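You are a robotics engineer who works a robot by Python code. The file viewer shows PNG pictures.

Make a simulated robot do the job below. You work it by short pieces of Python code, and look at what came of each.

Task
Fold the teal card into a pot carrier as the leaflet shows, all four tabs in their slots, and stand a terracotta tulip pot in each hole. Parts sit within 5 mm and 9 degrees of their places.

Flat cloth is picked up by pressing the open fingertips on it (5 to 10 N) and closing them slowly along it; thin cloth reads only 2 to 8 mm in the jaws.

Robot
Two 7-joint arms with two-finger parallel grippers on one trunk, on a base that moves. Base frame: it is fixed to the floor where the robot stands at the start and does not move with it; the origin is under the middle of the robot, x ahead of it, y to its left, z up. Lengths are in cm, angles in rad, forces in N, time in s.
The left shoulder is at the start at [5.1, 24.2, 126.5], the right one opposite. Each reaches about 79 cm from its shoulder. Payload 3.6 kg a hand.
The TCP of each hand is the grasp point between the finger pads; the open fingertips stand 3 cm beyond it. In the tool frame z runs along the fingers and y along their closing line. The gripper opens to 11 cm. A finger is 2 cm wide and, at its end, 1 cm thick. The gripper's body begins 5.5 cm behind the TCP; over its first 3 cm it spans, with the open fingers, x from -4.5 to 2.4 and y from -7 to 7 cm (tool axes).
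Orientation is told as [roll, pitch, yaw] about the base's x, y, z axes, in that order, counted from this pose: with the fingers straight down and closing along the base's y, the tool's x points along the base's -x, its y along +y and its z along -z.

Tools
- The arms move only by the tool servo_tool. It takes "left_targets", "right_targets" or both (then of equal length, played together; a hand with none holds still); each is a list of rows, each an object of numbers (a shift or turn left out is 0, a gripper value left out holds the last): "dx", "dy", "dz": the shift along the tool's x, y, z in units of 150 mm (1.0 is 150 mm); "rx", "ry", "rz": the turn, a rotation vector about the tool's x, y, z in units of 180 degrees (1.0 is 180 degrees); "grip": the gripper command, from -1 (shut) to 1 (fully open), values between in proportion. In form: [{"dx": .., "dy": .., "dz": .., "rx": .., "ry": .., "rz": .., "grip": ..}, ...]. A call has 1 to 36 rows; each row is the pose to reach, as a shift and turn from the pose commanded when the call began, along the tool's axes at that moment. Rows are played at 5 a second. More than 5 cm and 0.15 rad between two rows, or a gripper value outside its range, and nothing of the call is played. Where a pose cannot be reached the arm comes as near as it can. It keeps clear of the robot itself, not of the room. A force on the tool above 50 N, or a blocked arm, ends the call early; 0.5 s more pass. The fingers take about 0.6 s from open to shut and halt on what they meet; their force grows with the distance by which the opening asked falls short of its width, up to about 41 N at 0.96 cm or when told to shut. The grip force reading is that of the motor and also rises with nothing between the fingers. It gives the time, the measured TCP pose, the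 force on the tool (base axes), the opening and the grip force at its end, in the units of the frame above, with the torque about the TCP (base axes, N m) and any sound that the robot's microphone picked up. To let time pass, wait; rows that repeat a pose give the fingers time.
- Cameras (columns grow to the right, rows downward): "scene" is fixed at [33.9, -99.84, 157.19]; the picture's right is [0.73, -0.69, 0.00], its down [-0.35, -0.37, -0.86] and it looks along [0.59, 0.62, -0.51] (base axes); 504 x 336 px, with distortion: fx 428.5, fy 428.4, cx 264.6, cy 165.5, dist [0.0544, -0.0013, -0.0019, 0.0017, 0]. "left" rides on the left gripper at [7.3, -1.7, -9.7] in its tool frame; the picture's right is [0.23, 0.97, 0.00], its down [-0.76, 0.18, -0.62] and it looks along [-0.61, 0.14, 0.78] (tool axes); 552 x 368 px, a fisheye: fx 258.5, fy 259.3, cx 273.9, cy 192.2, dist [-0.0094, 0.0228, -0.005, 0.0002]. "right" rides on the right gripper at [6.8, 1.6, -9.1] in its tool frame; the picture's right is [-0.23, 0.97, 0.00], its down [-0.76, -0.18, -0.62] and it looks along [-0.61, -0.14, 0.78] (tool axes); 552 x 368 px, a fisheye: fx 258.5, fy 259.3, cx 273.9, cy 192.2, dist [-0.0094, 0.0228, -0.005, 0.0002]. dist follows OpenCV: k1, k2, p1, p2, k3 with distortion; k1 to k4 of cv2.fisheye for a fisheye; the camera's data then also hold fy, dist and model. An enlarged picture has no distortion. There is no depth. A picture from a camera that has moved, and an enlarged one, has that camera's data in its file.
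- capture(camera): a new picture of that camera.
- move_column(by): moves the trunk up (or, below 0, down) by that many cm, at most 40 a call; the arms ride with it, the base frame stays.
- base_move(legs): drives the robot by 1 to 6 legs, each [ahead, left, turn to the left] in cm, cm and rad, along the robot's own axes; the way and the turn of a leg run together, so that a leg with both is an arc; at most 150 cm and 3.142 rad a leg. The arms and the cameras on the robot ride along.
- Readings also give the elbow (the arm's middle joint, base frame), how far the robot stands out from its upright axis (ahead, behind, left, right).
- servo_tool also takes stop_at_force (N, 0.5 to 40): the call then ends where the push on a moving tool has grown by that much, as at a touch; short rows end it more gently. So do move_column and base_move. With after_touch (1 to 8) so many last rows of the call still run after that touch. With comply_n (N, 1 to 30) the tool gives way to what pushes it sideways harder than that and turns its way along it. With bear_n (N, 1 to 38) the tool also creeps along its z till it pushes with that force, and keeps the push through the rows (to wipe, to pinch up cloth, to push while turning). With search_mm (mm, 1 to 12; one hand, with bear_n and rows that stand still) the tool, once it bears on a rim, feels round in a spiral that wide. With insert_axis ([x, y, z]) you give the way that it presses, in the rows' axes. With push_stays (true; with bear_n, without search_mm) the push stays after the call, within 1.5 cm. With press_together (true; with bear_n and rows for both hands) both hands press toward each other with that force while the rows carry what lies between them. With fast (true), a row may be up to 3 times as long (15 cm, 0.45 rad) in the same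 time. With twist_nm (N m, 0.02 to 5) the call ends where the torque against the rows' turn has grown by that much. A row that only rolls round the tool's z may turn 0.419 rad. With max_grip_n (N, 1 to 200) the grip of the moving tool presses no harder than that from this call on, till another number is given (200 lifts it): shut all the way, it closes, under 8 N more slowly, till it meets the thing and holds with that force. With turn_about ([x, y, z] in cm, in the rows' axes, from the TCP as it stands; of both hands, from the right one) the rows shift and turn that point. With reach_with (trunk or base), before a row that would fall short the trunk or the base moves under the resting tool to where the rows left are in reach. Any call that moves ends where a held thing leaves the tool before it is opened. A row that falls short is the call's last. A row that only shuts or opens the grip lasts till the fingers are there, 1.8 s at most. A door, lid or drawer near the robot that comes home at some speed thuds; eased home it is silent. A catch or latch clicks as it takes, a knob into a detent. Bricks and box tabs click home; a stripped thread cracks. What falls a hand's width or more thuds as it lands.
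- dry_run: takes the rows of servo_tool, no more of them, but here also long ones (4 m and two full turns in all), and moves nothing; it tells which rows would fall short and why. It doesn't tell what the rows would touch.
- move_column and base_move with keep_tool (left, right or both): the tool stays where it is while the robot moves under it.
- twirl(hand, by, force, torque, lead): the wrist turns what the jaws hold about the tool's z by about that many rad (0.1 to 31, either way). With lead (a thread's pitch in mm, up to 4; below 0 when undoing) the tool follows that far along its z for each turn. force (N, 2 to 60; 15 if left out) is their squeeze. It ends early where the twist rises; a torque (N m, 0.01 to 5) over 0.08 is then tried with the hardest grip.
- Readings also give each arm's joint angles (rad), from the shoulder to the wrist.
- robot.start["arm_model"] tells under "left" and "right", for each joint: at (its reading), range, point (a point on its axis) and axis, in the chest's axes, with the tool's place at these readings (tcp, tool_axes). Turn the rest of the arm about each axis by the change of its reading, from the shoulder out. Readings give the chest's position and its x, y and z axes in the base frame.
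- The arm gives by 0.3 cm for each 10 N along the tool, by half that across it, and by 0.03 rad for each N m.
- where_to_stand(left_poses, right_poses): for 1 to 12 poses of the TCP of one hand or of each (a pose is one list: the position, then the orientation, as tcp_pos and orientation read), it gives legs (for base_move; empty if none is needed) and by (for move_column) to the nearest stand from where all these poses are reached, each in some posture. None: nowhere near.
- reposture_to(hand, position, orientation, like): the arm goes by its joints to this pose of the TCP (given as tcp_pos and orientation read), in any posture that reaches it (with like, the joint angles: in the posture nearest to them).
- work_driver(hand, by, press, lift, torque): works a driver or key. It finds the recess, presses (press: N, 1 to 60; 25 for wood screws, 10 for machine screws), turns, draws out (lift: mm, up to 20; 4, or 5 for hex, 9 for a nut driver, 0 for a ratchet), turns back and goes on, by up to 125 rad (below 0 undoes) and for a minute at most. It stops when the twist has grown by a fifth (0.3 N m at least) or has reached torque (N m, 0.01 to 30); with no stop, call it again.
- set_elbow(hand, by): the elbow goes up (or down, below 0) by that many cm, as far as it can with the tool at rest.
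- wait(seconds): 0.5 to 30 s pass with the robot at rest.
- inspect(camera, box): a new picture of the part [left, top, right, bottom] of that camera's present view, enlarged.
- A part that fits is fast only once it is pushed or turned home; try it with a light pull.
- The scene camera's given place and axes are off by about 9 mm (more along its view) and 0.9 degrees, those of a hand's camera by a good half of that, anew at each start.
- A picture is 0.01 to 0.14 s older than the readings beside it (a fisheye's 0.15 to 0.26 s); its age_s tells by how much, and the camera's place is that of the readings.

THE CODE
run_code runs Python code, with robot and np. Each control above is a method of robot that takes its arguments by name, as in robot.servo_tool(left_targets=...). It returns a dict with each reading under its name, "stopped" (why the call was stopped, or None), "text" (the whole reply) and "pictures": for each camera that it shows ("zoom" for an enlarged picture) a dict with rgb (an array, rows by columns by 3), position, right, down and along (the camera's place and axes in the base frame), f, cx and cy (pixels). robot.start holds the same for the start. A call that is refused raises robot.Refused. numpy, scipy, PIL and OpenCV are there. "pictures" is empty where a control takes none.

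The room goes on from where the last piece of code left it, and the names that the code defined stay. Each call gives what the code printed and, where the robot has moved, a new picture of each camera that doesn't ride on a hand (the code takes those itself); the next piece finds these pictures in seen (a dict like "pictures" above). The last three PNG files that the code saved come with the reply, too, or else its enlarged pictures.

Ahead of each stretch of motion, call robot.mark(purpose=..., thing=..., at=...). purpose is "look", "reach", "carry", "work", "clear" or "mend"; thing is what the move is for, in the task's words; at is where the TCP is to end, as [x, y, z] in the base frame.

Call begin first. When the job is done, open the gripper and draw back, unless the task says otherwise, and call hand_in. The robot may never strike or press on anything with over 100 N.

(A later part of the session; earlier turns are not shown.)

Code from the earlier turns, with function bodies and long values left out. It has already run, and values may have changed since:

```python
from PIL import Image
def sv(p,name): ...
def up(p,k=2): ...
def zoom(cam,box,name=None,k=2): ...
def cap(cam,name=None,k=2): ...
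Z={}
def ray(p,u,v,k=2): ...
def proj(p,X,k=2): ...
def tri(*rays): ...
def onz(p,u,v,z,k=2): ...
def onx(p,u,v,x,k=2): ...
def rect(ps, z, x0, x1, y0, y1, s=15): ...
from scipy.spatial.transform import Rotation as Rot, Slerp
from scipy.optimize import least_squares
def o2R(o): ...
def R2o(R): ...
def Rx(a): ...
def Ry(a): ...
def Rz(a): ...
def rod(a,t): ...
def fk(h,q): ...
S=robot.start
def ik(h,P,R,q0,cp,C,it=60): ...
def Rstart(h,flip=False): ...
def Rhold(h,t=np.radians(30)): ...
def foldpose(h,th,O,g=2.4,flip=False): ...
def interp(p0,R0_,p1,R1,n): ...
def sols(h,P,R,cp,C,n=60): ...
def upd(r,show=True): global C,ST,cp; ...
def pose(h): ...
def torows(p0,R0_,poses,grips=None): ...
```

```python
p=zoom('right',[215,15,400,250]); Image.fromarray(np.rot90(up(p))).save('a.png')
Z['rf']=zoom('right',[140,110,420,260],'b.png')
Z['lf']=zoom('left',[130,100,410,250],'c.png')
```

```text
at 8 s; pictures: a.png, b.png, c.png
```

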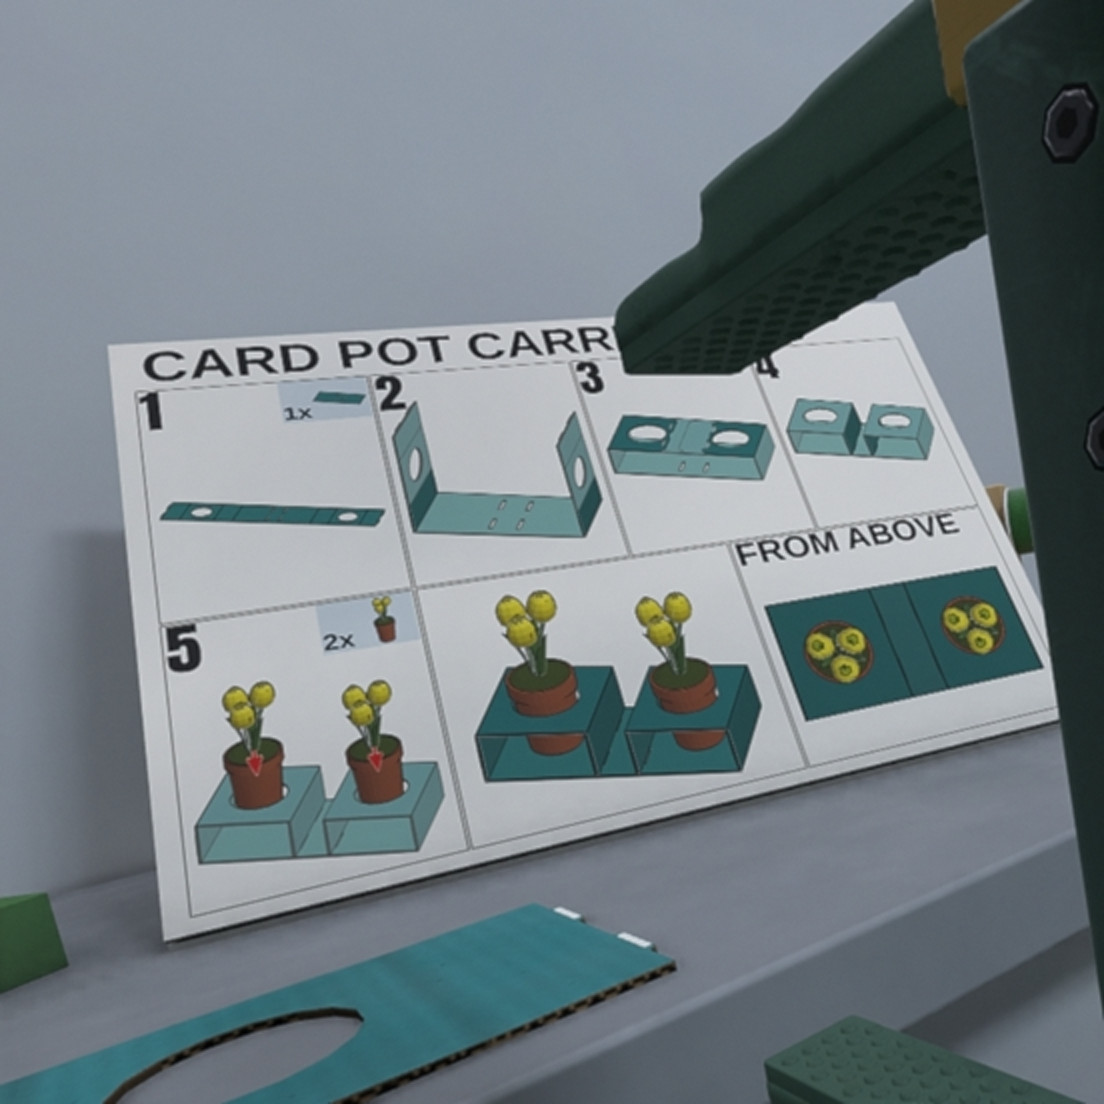

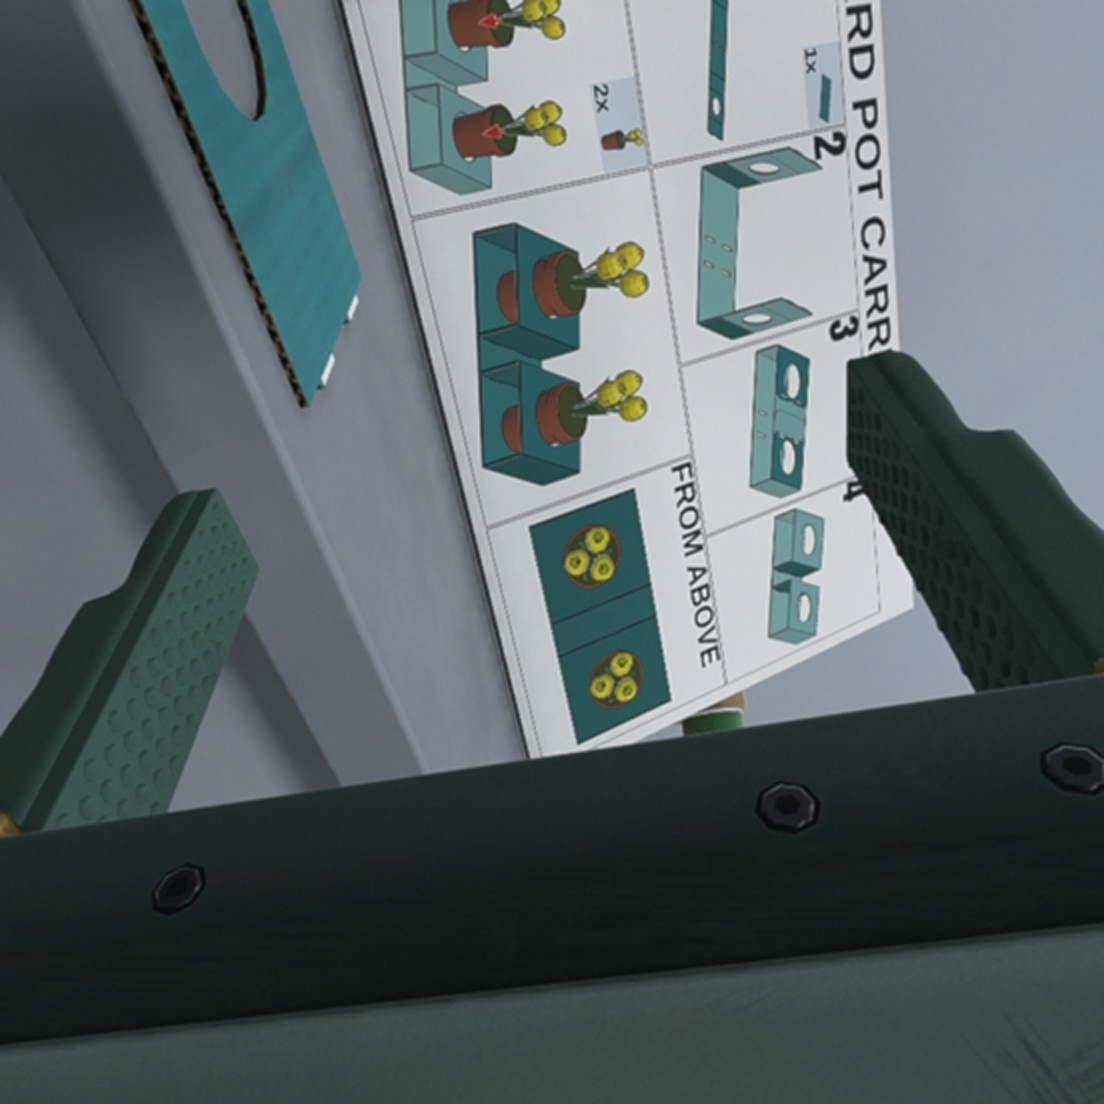

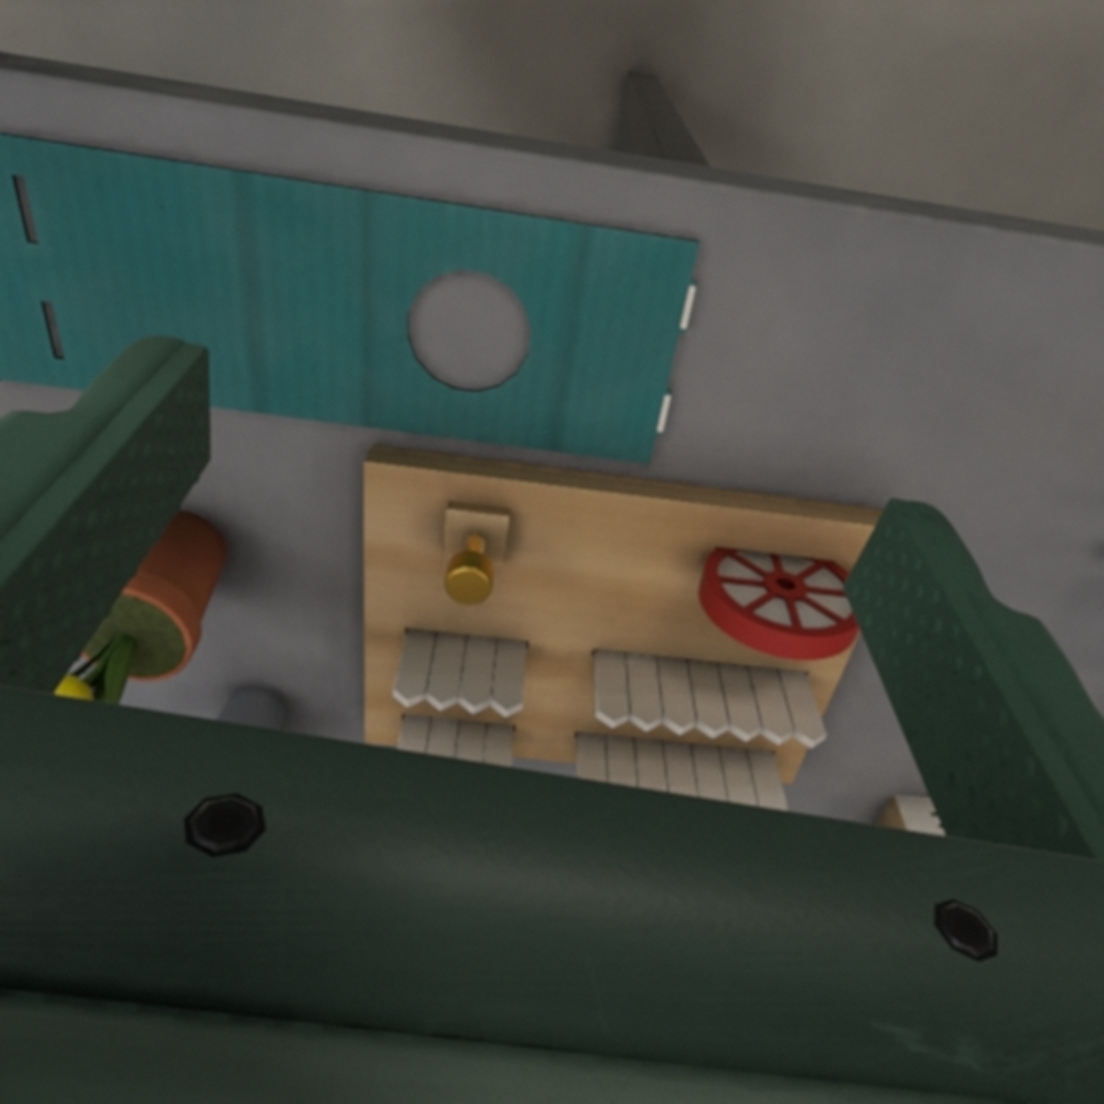

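```python
CAMOF={'s':'scene','l':'left','r':'right'}
CAL={c:np.zeros(6) for c in CAMOF.values()}
def fixp(p,c):
    A=np.stack([p['right'],p['down'],p['along']],1)
    U,_,Vt=np.linalg.svd(A);A=U@Vt
    q=dict(p);q['position']=p['position']+A@c[:3];A2=A@Rot.from_rotvec(c[3:]).as_matrix()
    q['right'],q['down'],q['along']=A2.T;return q
def F(k): return fixp(Z[k],CAL[CAMOF[k[0]]])
TP={'rf':pose('right'),'lf':pose('left')}
# card points: function of dims d -> (x,y) in card frame
def cpt(n,d):
    W,E,Ss,a,b=d[:5]
    return {'NL':(-W,E),'FL':(W,E),'NR':(-W,-E),'FR':(W,-E),
     'Ln0':(-b,Ss),'Ln1':(-a,Ss),'Lf0':(a,Ss),'Lf1':(b,Ss),'Rn0':(-b,-Ss),'Rn1':(-a,-Ss),'Rf0':(a,-Ss),'Rf1':(b,-Ss)}[n]
OBS=[(0,'NL','s1',117,276),(0,'FL','s1',469,146),(0,'NR','s3',536,576),(0,'FR','s3',916,356),
(0,'Ln0','s2',292,336),(0,'Ln1','s2',386,295),(0,'Lf0','s2',472,257),(0,'Lf1','s2',561,216),(0,'Rn0','s2',377,392),(0,'Rn1','s2',472,349),(0,'Rf0','s2',558,310),(0,'Rf1','s2',648,269),
(0,'NL','l1',889,502),(0,'FL','r1',945,529),(0,'Ln0','r1',417,509),(0,'Rn0','r1',339,520),(0,'Lf1','r1',352,597),(0,'Rf1','r1',280,607),
(0,'NL','l2',1012,449),(0,'FL','l2',917,878),(0,'Rn0','l3',528,486),(0,'Rn1','l3',557,589),(0,'Rf0','l3',582,678),(0,'Rf1','l3',607,765),
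(0,'Ln0','l3',665,506),(0,'Ln1','l3',688,608),(0,'Lf0','l3',708,695),(0,'Lf1','l3',728,780),(0,'NR','r3',699,1023),(0,'FR','r3',787,807)]
FOBS=[('rf',1,-1,217,488),('rf',-1,-1,260,570),('rf',1,1,848,361),('rf',-1,1,847,461),('lf',1,-1,208,347),('lf',-1,-1,210,459),('lf',1,1,889,499),('lf',-1,1,844,584)]
ZPRI=None
def bundle(show=True):
    global DIM,CPOSE,ZT,VIEWC
    ns=max(o[0] for o in OBS)+1
    grp={}
    for o in OBS:
        if o[2][0]!='s': grp.setdefault(tuple(np.round(Z[o[2]]['position'],2)),len(grp))
    def unpack(x):
        cal={'scene':x[0:6],'left':x[6:12],'right':x[12:18]};return cal,x[18:23],x[23],x[24:26],x[26:26+3*ns].reshape(-1,3),x[26+3*ns:].reshape(-1,6)
    def res(x):
        cal,d,z,fg,cps,vc=unpack(x);r=[]
        for s,n,k,u,v in OBS:
            X=np.r_[cps[s,:2],z]+Rz(cps[s,2])@np.r_[cpt(n,d),0]
            c=cal[CAMOF[k[0]]].copy()
            if k[0]!='s': c=c+vc[grp[tuple(np.round(Z[k]['position'],2))]]
            r+=list((proj(fixp(Z[k],c),X)[0]-[u,v])/1.5)
        for k,sx,sy,u,v in FOBS:
            X=TP[k][0]+TP[k][1]@[sx*fg[0],sy*5.495,fg[1]]
            r+=list((proj(fixp(Z[k],cal[CAMOF[k[0]]]),X)[0]-[u,v])/2.5)
        r+=list(cal['scene']/[.9,.9,1.5,.015,.015,.015])+list(cal['left']/[.4,.4,.6,.007,.007,.007])+list(cal['right']/[.4,.4,.6,.007,.007,.007])
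        r+=[(fg[0]-1)/.1,(fg[1]-3)/.05]+list((vc/[.06,.06,.06,.002,.002,.002]).ravel())
        if ZPRI: r.append((z-ZPRI)/0.06)
        return np.array(r)
    x0=np.r_[np.zeros(18),5.25,29.3,1.75,1.25,3.85,86.3,1,3,np.tile([90,3,0.03],ns),np.zeros(6*len(grp))]
    s=least_squares(res,x0);cal,d,z,fg,cps,vc=unpack(s.x)
    sd=np.sqrt(np.diag(np.linalg.inv(s.jac.T@s.jac)))
    CAL.update(cal);DIM=d;CPOSE=cps;ZT=z
    if show:
        with np.printoptions(precision=3):
            print(cal);print('dim',d,sd[18:23],'z',z,sd[23],'fg',fg);print('poses',cps,sd[26:26+3*ns]);print('res',np.round(s.fun[:2*len(OBS)+2*len(FOBS)],1))
bundle()
def tocard(X,s=0): return Rz(-CPOSE[s,2])@(np.array(X)-np.r_[CPOSE[s,:2],ZT])
for n,k,u,v in [('c1L','l2',120,312),('c1L','l2',160,780),('c2L','l2',370,352),('c2L','l2',368,805),('c3L','l2',796,417),('c3L','l2',735,853),('c1R','l3',140,372),('c1R','l3',312,768),('c1L','l3',997,502),('c1L','l3',1025,860),
 ('edge','l2',0,168),('edge','l2',1100,345),('edge','l3',0,248),('edge','l3',1100,422),('edge','r3',160,0),('edge','r3',650,1100),('tab','l2',1005,536),('tab','l2',987,619),('tab','l2',957,748),('tab','l2',941,818)]:
    print(n,tocard(onz(F(k),u,v,ZT)))
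```

```text
{'scene': array([ 0.188,  0.447,  1.883, -0.   , -0.003,  0.006]), 'left': array([ 0.108,  0.35 ,  0.299, -0.003,  0.004, -0.006]), 'right': array([-0.214, -0.338, -2.05 , -0.004,  0.001, -0.006])}
dim [ 5.191 29.175  1.741  1.211  3.798] [0.024 0.065 0.011 0.014 0.017] z 86.03582743585959 0.09135389297558229 fg [0.94  3.001]
poses [[91.705  4.446  0.036]] [0.147 0.076 0.002]
res [-0.4 -0.2  0.1 -0.4  0.1 -0.3 -0.3 -0.   0.2  0.4  0.  -0.1 -0.  -0.2  0.4  0.6  0.3  0.2 -0.2  0.2 -0.  -0.1  0.  -0.2  0.   0.1 -0.1  0.2 -0.3 -1.  -0.2
 -0.4  0.2  0.6  0.7  0.6  0.3 -0.  -0.2 -0.1 -0.6  0.1 -0.1  0.1  0.2 -0.3  0.2 -0.4 -0.   0.5  0.2 -0.1  0.2 -0.1  0.   0.3  0.   0.  -0.1  0.1 -0.2  0.2
 -0.3 -0.3  0.1  0.2  0.3 -0.3 -0.1  0.3  0.2 -0.2  0.4 -0.8 -0.6  0.6]
c1L [-5.2  10.47  0.  ]
c1L [ 5.19 10.46  0.  ]
c2L [-5.16 15.53  0.  ]
c2L [ 5.14 15.45  0.  ]
c3L [-5.16 24.48  0.  ]
c3L [ 5.16 24.53  0.  ]
c1R [ -5.16 -10.57   0.  ]
c1R [  5.16 -10.58   0.  ]
c1L [-5.17 10.51  0.  ]
c1L [ 5.16 10.43 -0.  ]
edge [-7.47  8.39  0.  ]
edge [-7.43 30.49  0.  ]
edge [ -7.44 -12.61   0.  ]
edge [-7.45 13.31  0.  ]
edge [ -8.05 -15.92   0.  ]
edge [ -8.36 -28.79   0.  ]
tab [-3.37 29.43  0.  ]
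tab [-1.51 29.45  0.  ]
tab [ 1.65 29.44  0.  ]
tab [ 3.5  29.44  0.  ]
at 8 s; pictures: none, as the robot has not moved
```

```python
from scipy.interpolate import PchipInterpolator
def gcmd(w): return float(np.clip(w/11*2-1,-1,1))
def resample(fn,dl=3.5,da=0.13,nmin=3,ease=True):
    ts=np.linspace(0,1,401);ps=[fn(t) for t in ts]
    c=[0]
    for a,b in zip(ps[:-1],ps[1:]):
        c.append(c[-1]+max(np.linalg.norm(b[0]-a[0])/dl,np.linalg.norm(Rot.from_matrix(a[1].T@b[1]).as_rotvec())/da,1e-9))
    c=np.array(c);n=nmin
    while True:
        i=np.arange(n);w=np.minimum(1,np.minimum(i+1,n-i)/3.) if ease else np.ones(n)
        if w.sum()>=c[-1]:break
        n+=1
    tt=np.interp(np.cumsum(w)/w.sum()*c[-1],c,ts)
    return [fn(t) for t in tt],tt
def spline(wps):
    d=[0]
    for a,b in zip(wps[:-1],wps[1:]): d.append(d[-1]+max(np.linalg.norm(np.array(b[0])-a[0]),25*np.linalg.norm(Rot.from_matrix(a[1].T@b[1]).as_rotvec()),1e-3))
    d=np.array(d)/d[-1]
    P=PchipInterpolator(d,np.array([w[0] for w in wps],float));sl=Slerp(d,Rot.from_matrix([w[1] for w in wps]))
    return lambda t:(P(t),sl(min(t,1)).as_matrix())
def plan(h,wps,width=None,dl=3.5,da=0.125,start=None,gspan=(0,0.8)):
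    p0,Rr=start or pose(h)
    poses,tt=resample(spline([(p0,Rr)]+list(wps)),dl,da)
    gr=None
    if width is not None:
        gr=[gcmd(width) if t>=gspan[0] else None for t in tt]
    return torows(p0,Rr,poses,gr)
def brief(r,hs=('left','right')):
    print('t',r.get('time_s'),'stopped',r['stopped'],[l for l in r['text'].split('\n') if l.split(':')[0] not in S])
    for h in hs: print(' ',h,r[h+'_tcp_pos'],r[h+'_orientation'],'F',r[h+'_ft_force'],'M',r[h+'_moment'],'open',r[h+'_opening'],r[h+'_grip_force'],'q',r[h+'_joint angles'])
def go(h,wps,width=None,dl=3.5,da=0.125,start=None,gspan=(0,0.8),**kw):
    rows=plan(h,wps,width,dl,da,start,gspan)
    t=robot.dry_run(**{h+'_targets':rows})['text']
    if 'every row' not in t: raise RuntimeError(t)
    r=upd(robot.servo_tool(**{h+'_targets':rows},**kw),False);brief(r);return r
def cardpt(X,s=-1): return np.r_[CPOSE[s,:2],ZT]+Rz(CPOSE[s,2])@np.array(X,float)
Z['sp1']=Z['p1'];Z['sp2']=Z['p2']
print('pot1',tocard(onz(F('sp1'),453,556,ZT-.25)),'heads',[tocard(tri(ray(F('sp1'),*a),ray(F('r1'),*b))[0]) for a,b in (((372,185),(637,915)),((457,130),(607,970)))])
YAW=CPOSE[0,2]
RH=Rz(YAW)@Rhold('left',np.radians(40))
PH=cardpt([0.6,4.5,0])-RH@[-0.94,0,3]
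print(PH)
robot.mark(purpose='reach',thing='teal card',at=list(PH))
r=go('left',[(PH+[-2,2,6],RH),(PH+[0,0,1.0],RH)],width=2.6)
pl=cap('left','a.png'); zoom('scene',[100,70,270,225],'b.png')
```

```text
pot1 [13.59  6.48 -0.25] heads [array([11.33,  5.51, 14.26]), array([13.81,  4.18, 15.72])]
[92.1  10.17 88.94]
t 12.2 stopped None ["left joints allow a turn about the tool's z of: [5.061, -1.047]"]
  left [92.02, 10.11, 89.77] [0.001, 0.696, 1.607] F [-0.9, -0.9, -0.2] M [-0.03, 0.01, 0.01] open 2.56 0.0 q [1.232, 0.127, -1.388, 0.489, 2.356, -1.297, 2.009]
  right [75.1, -23.2, 92.89] [1.572, -0.002, -1.535] F [0.1, -0.3, -0.7] M [-0.01, -0.01, 0.02] open 10.99 0.1 q [-0.358, 0.058, 0.045, 1.967, -0.284, 0.054, 1.897]
at 12 s; pictures: scene, a.png, b.png
```

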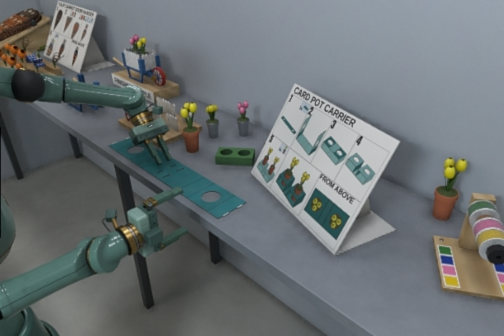

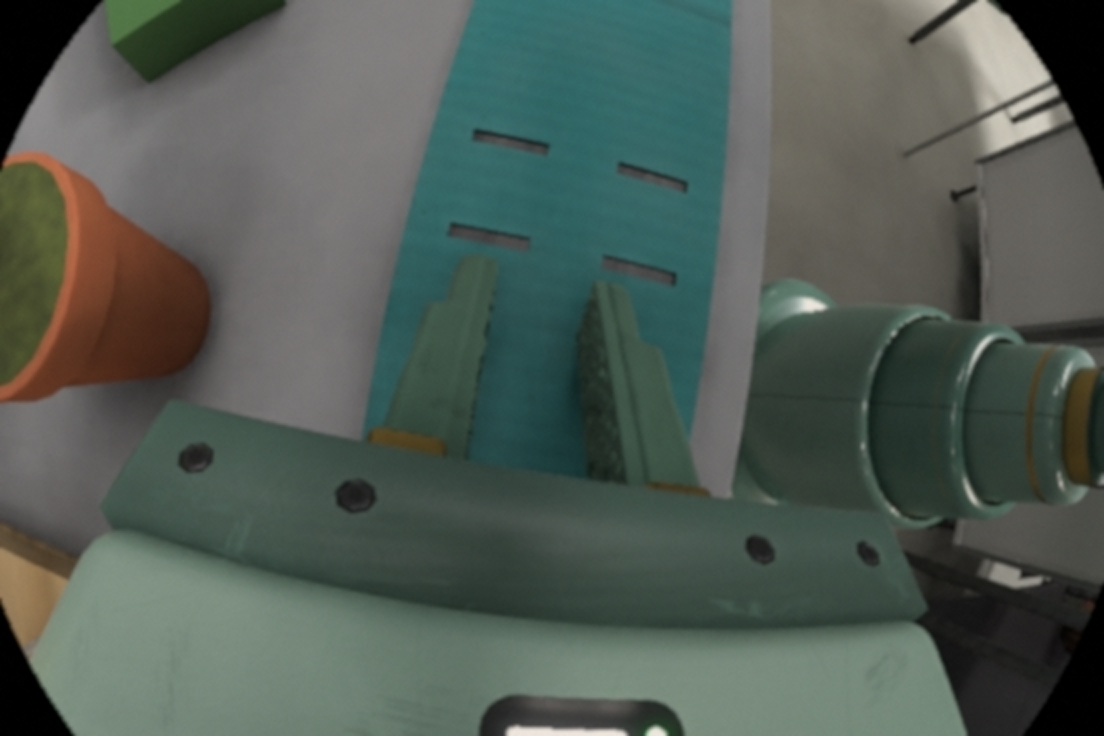

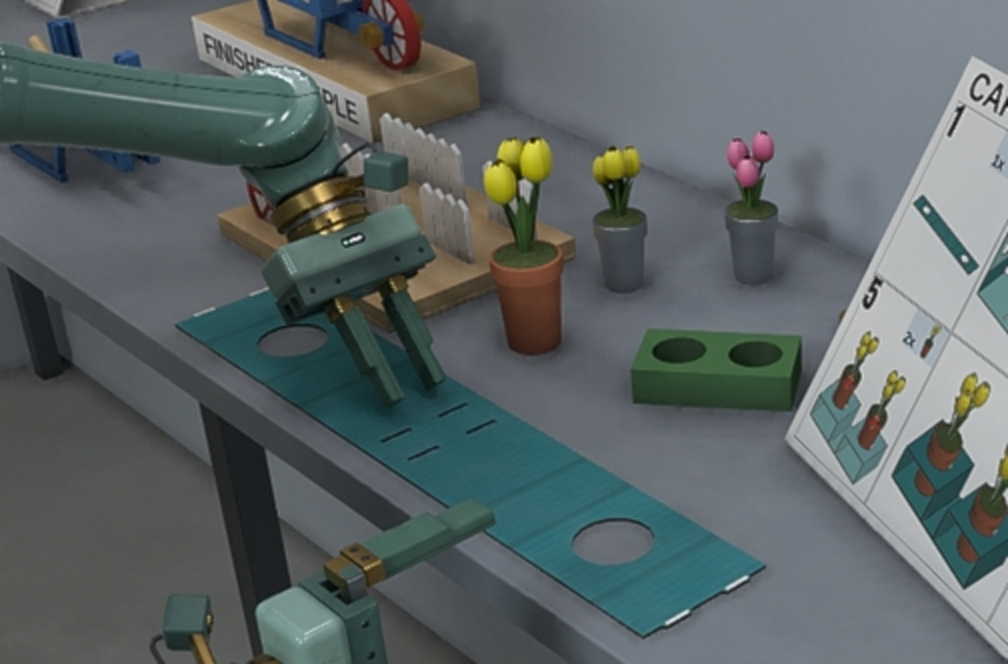

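```python
Z['l4']=zoom('left',[190,10,390,160],'a.png')
def lin(h,d,n,grip=None,**kw):
    p0,Rr=pose(h)
    rows=torows(p0,Rr,[(p0+np.array(d,float)*(i+1)/n,Rr) for i in range(n)],None if grip is None else [grip]*n)
    r=upd(robot.servo_tool(**{h+'_targets':rows},**kw),False);brief(r);return r
r=lin('left',[0,0,-1.35],9,stop_at_force=4)
```

```text
t 14.0 stopped stopped in row 7 (left hand): the force on the tool changed by as much as was asked; the commanded pose now lies on the row's line, as far along as the tool got ["left joints allow a turn about the tool's z of: [5.061, -1.047]", "stopped in row 7 (left hand): the force on the tool changed by as much as was asked; the commanded pose now lies on the row's line, as far along as the tool got"]
  left [92.13, 10.08, 89.23] [0.002, 0.695, 1.605] F [0.1, -0.1, 2.0] M [0.0, 0.02, -0.01] open 2.55 0.1 q [1.227, 0.089, -1.372, 0.408, 2.363, -1.312, 1.967]
  right [75.08, -23.22, 92.89] [1.572, -0.002, -1.535] F [-0.1, 1.0, -0.1] M [-0.03, 0.01, -0.01] open 10.99 0.0 q [-0.358, 0.058, 0.045, 1.967, -0.284, 0.056, 1.897]
at 14 s; pictures: scene, a.png
```

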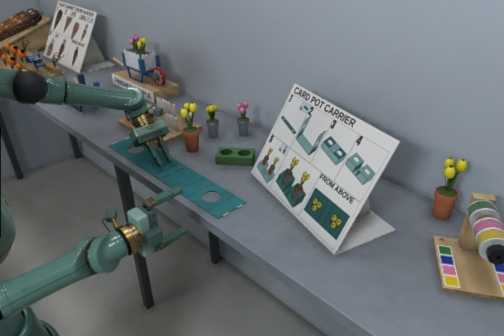

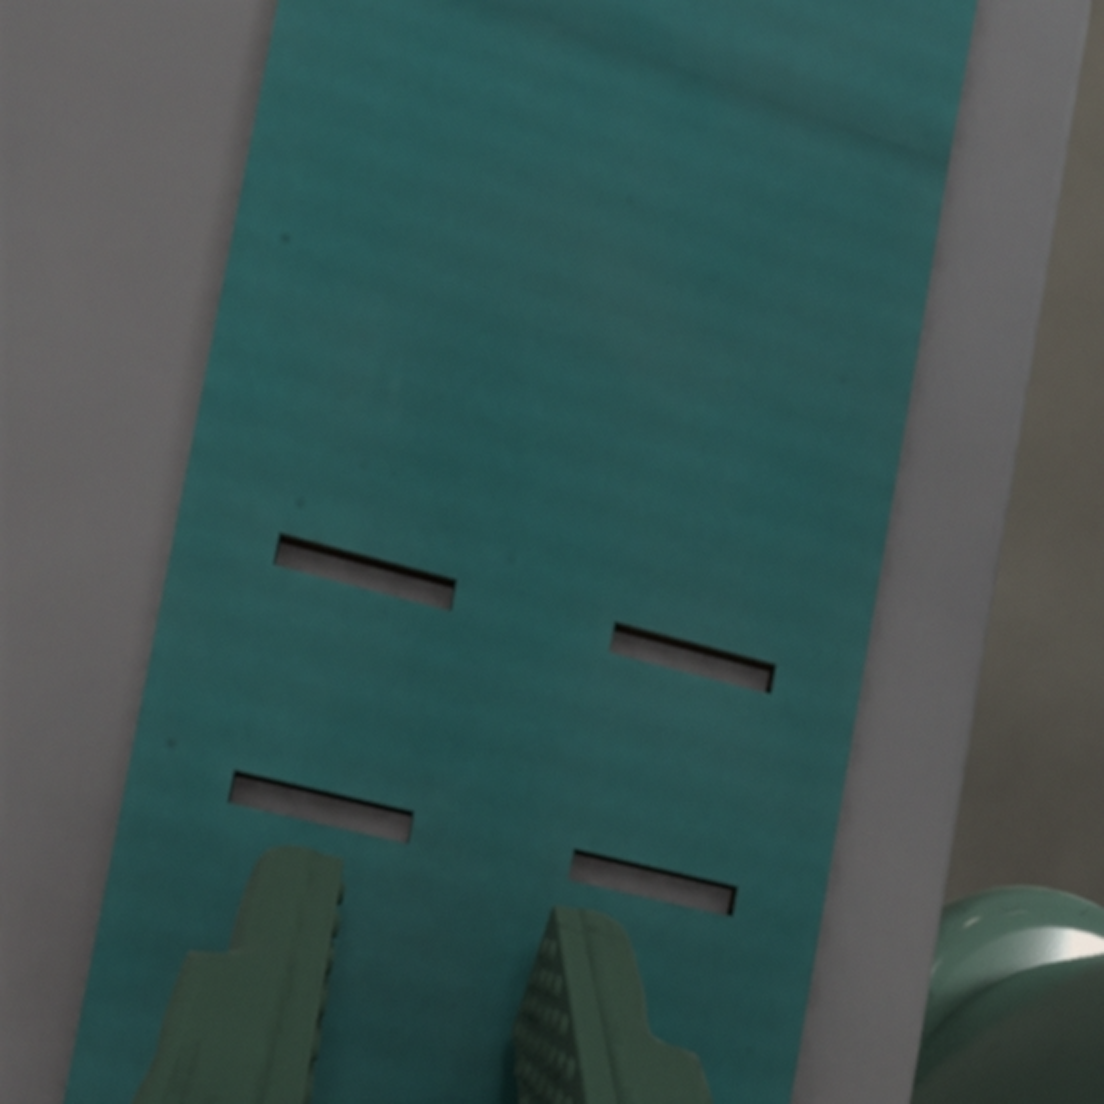

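```python
OBS+=[(0,'Rf1','l4',277,549),(0,'Rf0','l4',454,595),(0,'Rn1','l4',612,637),(0,'Rn0','l4',773,679),(0,'Lf1','l4',231,786),(0,'Lf0','l4',411,828),(0,'Ln1','l4',572,865),(0,'Ln0','l4',735,901)]
ZPRI=86.28
bundle()
YAW=CPOSE[0,2]
print([tocard(onz(F('l4'),u,v,ZT)) for u,v in ((280,534),(274,564),(776,664),(771,694),(948,160),(470,5),(1090,0),(912,1100))])
d=Rz(YAW)@[-5.4,0,0]
robot.mark(purpose='work',thing='teal card',at=list(pose('left')[0]+d))
r=lin('left',d,10,bear_n=4)
pl=cap('left','a.png'); zoom('scene',[80,90,270,235],'b.png')
```

```text
{'scene': array([ 0.101,  0.411,  2.206, -0.   , -0.005,  0.006]), 'left': array([ 0.07 ,  0.441,  0.206,  0.002,  0.007, -0.006]), 'right': array([-0.237, -0.29 , -2.085, -0.002,  0.002, -0.006])}
dim [ 5.173 29.125  1.731  1.206  3.777] [0.02  0.047 0.008 0.009 0.013] z 86.14200441310666 0.044321608868082216 fg [0.944 2.978]
poses [[91.447  4.587  0.037]] [0.062 0.052 0.002]
res [-0.2 -0.1  0.1 -0.3  0.1 -0.2 -0.2  0.   0.4  0.4  0.1 -0.  -0.  -0.1  0.2  0.7  0.3  0.  -0.4  0.1 -0.2 -0.2 -0.4 -0.2  0.   0.2 -0.9  0.1 -0.2 -0.9  0.2
 -0.4  0.4  0.6  1.3  0.5  0.6 -0.1  0.2 -0.2 -0.2  0.3 -0.1  0.1  0.  -0.3 -0.2 -0.4  0.2  0.6  0.1 -0.1 -0.1 -0.1 -0.5  0.2  0.  -0.2 -0.1 -0.  -0.2 -0.2
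 -0.2 -0.   0.1 -0.3  0.4 -0.2  0.   0.4 -0.1 -0.2 -0.2 -0.4  0.4  0.5 -0.1  0.1 -0.3 -0.2 -0.1  0.4  0.1 -0.   0.7  0.6  0.7  0.2 -0.7 -0.7 -1.6  0.8]
[array([ 3.76, -1.76,  0.  ]), array([ 3.76, -1.33,  0.  ]), array([-3.73, -1.77,  0.  ]), array([-3.73, -1.3 ,  0.  ]), array([ -5.1 , -10.21,   0.  ]), array([  2.52, -10.07,   0.  ]), array([ -7.01, -13.52,   0.  ]), array([-7.04,  4.28,  0.  ])]
t 16.4 stopped None ["left joints allow a turn about the tool's z of: [5.236, -1.047]"]
  left [86.7, 9.82, 89.28] [-0.002, 0.696, 1.605] F [1.9, -0.5, 4.6] M [-0.05, -0.07, -0.01] open 2.55 0.0 q [1.178, 0.384, -1.47, 1.042, 2.187, -1.072, 2.222]
  right [75.08, -23.22, 92.89] [1.573, -0.002, -1.535] F [0.3, -0.3, 0.3] M [-0.05, -0.02, 0.0] open 10.99 0.1 q [-0.358, 0.058, 0.045, 1.967, -0.284, 0.056, 1.897]
at 16 s; pictures: scene, a.png, b.png
```

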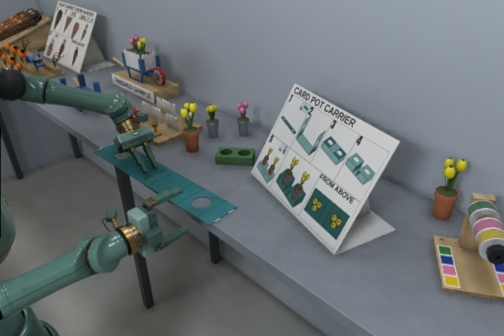

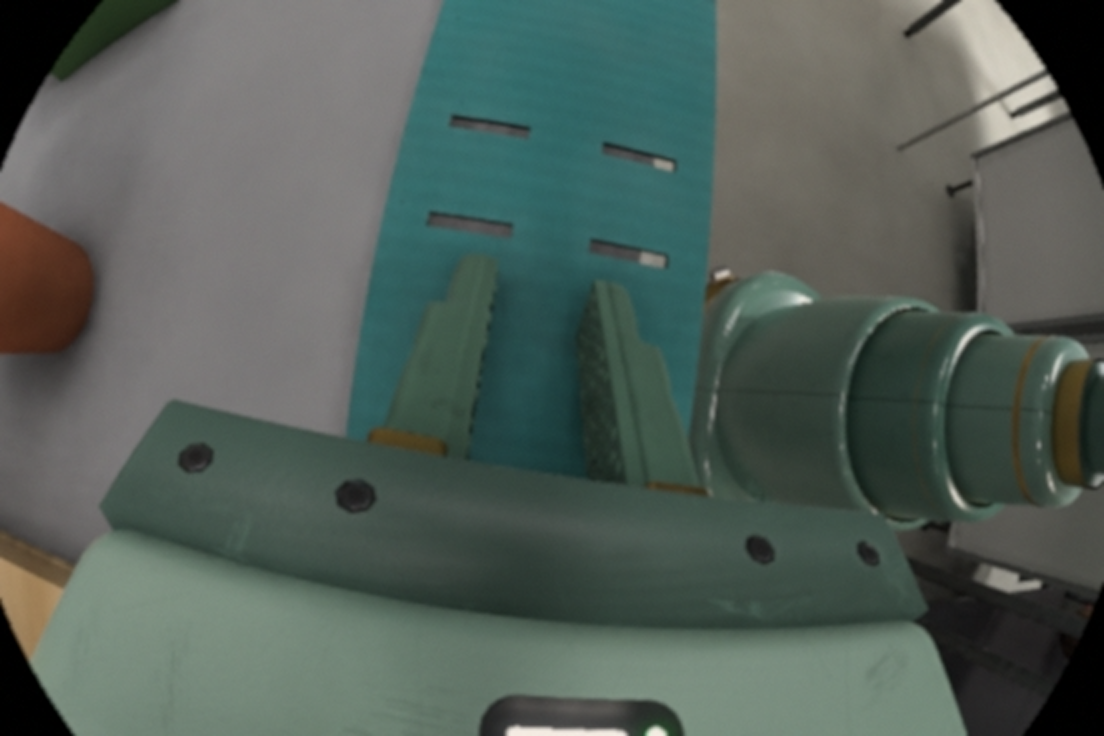

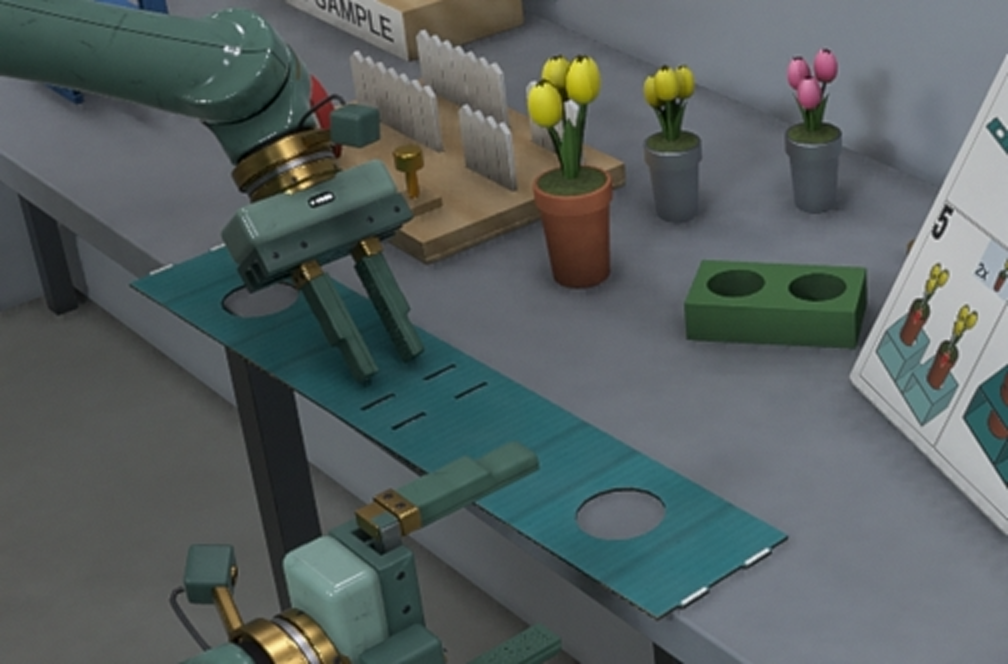

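```python
r=lin('left',[0,0,-0.17],2)
Z['l5']=zoom('left',[180,10,380,160],'a.png')
Z['r5']=zoom('right',[115,10,245,180],'b.png')
Z['s5']=zoom('scene',[168,180,243,230],'c.png')
for k in ('l4','l5','r5'): print(Z[k]['position'],Z[k]['along'])
```

```text
t 16.9 stopped None ["left joints allow a turn about the tool's z of: [5.236, -1.047]"]
  left [86.7, 9.82, 89.26] [0.0, 0.699, 1.606] F [2.1, 1.7, 8.6] M [-0.08, -0.02, -0.06] open 2.55 0.0 q [1.178, 0.382, -1.468, 1.038, 2.189, -1.073, 2.22]
  right [75.2, -23.31, 92.98] [1.573, -0.002, -1.535] F [-0.2, 0.0, -0.8] M [-0.02, 0.0, 0.0] open 10.99 0.1 q [-0.358, 0.058, 0.045, 1.967, -0.284, 0.056, 1.897]
[ 93.59  10.92 101.9 ] [-0.14 -0.04 -0.99]
[ 88.29  10.63 101.26] [-0.14 -0.04 -0.99]
[ 65.75 -16.95  94.55] [ 0.8  -0.58 -0.14]
at 17 s; pictures: scene, a.png, b.png, c.png
```

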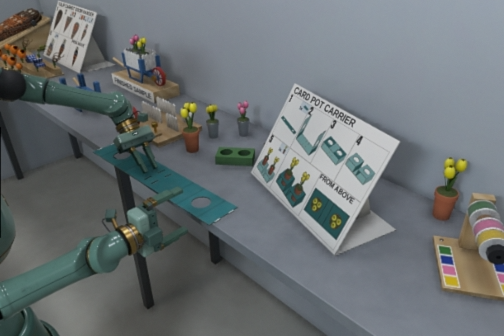

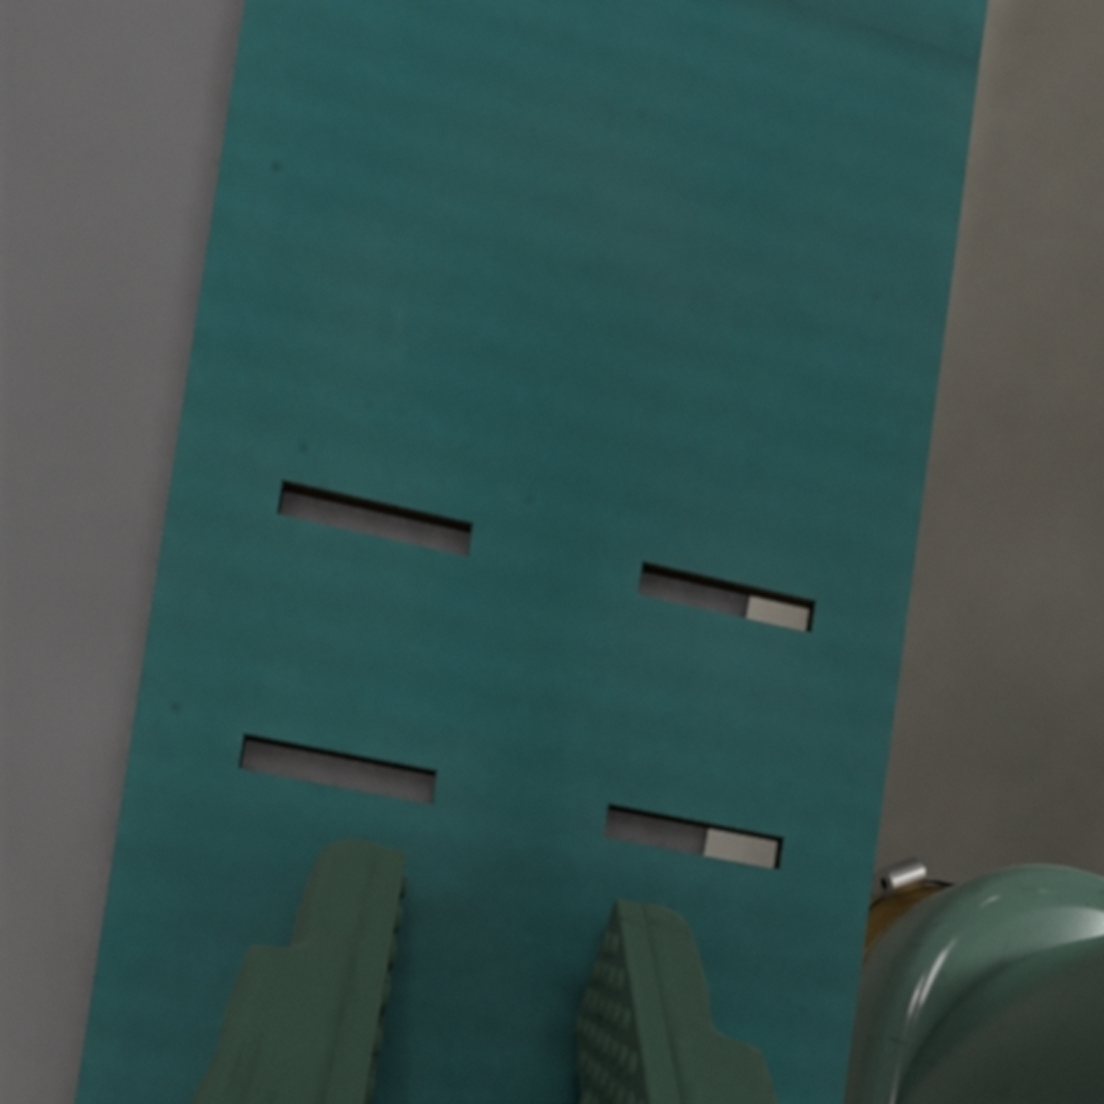

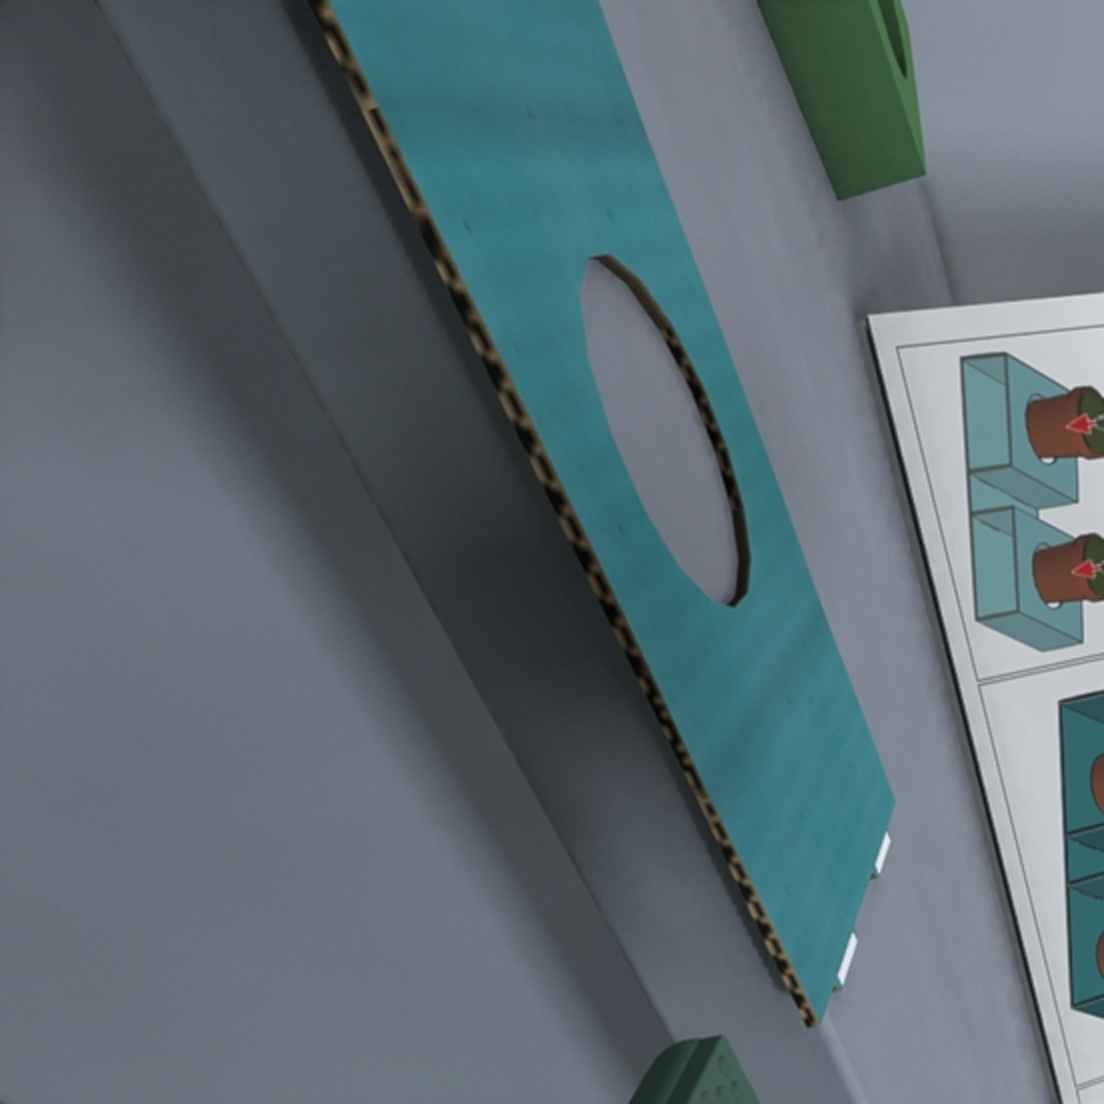

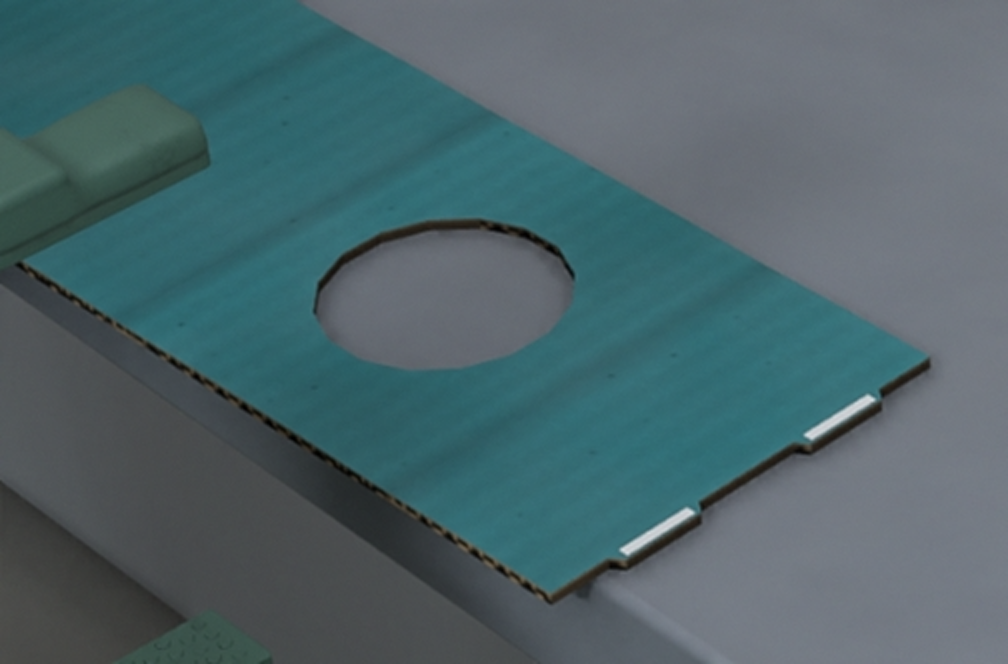

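```python
OBS+=[(1,'Rf1','l5',280,497),(1,'Rf0','l5',471,539),(1,'Rn1','l5',640,577),(1,'Rn0','l5',814,617),(1,'Lf1','l5',241,751),(1,'Lf0','l5',435,787),(1,'Ln1','l5',607,820),(1,'Ln0','l5',781,853),
(1,'NR','r5',821,1023),(1,'FR','r5',896,801),(1,'NR','s5',549,594),(1,'FR','s5',930,356)]
bundle()
for k,u,v in (('l5',748,607),('l5',705,842),('s5',590,590),('s5',690,662),('r5',828,1040),('r5',855,1100)):
    X=onz(F(k),u,v,ZT-0.4);print(k,X,tocard(X,1))
for i in range(3):
    p=cap('right');print(p['position'],np.round(p['along'],4).tolist())
print(robot.capture(camera='right')['text'])
```

```text
{'scene': array([ 0.102,  0.447,  2.16 , -0.   , -0.005,  0.006]), 'left': array([ 0.068,  0.442,  0.194,  0.002,  0.007, -0.005]), 'right': array([-0.237, -0.279, -2.09 , -0.001,  0.002, -0.006])}
dim [ 5.182 29.145  1.731  1.205  3.78 ] [0.018 0.045 0.007 0.007 0.012] z 86.13532186273437 0.04055579467173022 fg [0.945 2.979]
poses [[91.439  4.589  0.036]
 [86.924  4.236  0.077]] [0.056 0.045 0.002 0.058 0.048 0.003]
res [-0.3  0.   0.3 -0.3 -0.  -0.2  0.1 -0.2  0.4  0.4  0.2 -0.1 -0.  -0.1  0.3  0.6  0.2  0.  -0.4 -0.  -0.3 -0.2 -0.3 -0.3  0.   0.2 -0.8  0.2 -0.2 -0.9  0.2
 -0.4  0.4  0.6  1.3  0.6  0.7 -0.2  0.2 -0.1 -0.1  0.3 -0.   0.1 -0.  -0.3 -0.2 -0.4  0.2  0.6  0.1 -0.1 -0.1 -0.2 -0.5  0.2 -0.1 -0.1  0.   0.  -0.3 -0.2
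 -0.1  0.1  0.  -0.3  0.5 -0.1 -0.   0.4 -0.  -0.3 -0.2 -0.5  0.4  0.4  0.1 -0.4 -0.3  0.1  0.3  0.2 -0.4 -0.5  0.4 -0.3 -0.3  0.2 -0.3  0.1  0.5  0.3  0.
 -0.2 -0.2 -0.1  0.4 -0.1 -0.5  0.4  0.   0.2 -0.2 -0.1 -0.1  0.4  0.1  0.   0.7  0.8  0.8  0.3 -0.8 -0.7 -1.7  0.8]
l5 [84.16  2.2  85.74] [-2.92 -1.82 -0.4 ]
l5 [84.05  5.71 85.74] [-2.76  1.7  -0.4 ]
s5 [ 84.93 -25.25  85.74] [ -4.26 -29.25  -0.4 ]
s5 [ 84.98 -28.35  85.74] [ -4.45 -32.34  -0.4 ]
r5 [ 84.94 -26.19  85.74] [ -4.32 -30.18  -0.4 ]
r5 [ 84.98 -27.76  85.74] [ -4.41 -31.75  -0.4 ]
[ 65.75 -16.95  94.55] [0.8017, -0.5811, -0.1397]
[ 65.75 -16.95  94.55] [0.8017, -0.5811, -0.1397]
[ 65.75 -16.95  94.55] [0.8017, -0.5811, -0.1397]
taken
at 17 s; pictures: none, as the robot has not moved
```

```python
YAW=CPOSE[-1,2]
RG=Rz(YAW)@Rstart('right')
PG=cardpt([-5.18+0.7-3,-26.75,0]);PG[2]=86.15
print(PG)
robot.mark(purpose='reach',thing='teal card',at=list(PG))
r=go('right',[(PG+Rz(YAW)@[-2.8,0,0.3],RG),(PG,RG)],width=2.0,dl=2.0,start=(np.array([75.12,-23.23,92.9]),pose('right')[1]))
Z['r6']=zoom('right',[200,90,340,230],'a.png')
Z['s6']=zoom('scene',[168,185,243,235],'b.png')
```

```text
[ 81.53 -23.01  86.15]
t 18.8 stopped None ["right joints allow a turn about the tool's z of: [2.443, -1.396]"]
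  left [86.7, 9.82, 89.25] [0.0, 0.699, 1.606] F [0.8, 1.7, 8.0] M [-0.07, -0.02, -0.02] open 2.55 0.1 q [1.178, 0.382, -1.468, 1.038, 2.189, -1.073, 2.22]
  right [81.53, -23.17, 86.15] [1.574, -0.003, -1.498] F [-0.1, -0.1, -0.5] M [0.01, -0.02, 0.0] open 1.97 0.1 q [-0.106, 0.07, 0.035, 1.536, -0.305, 0.276, 1.805]
at 19 s; pictures: scene, a.png, b.png
```

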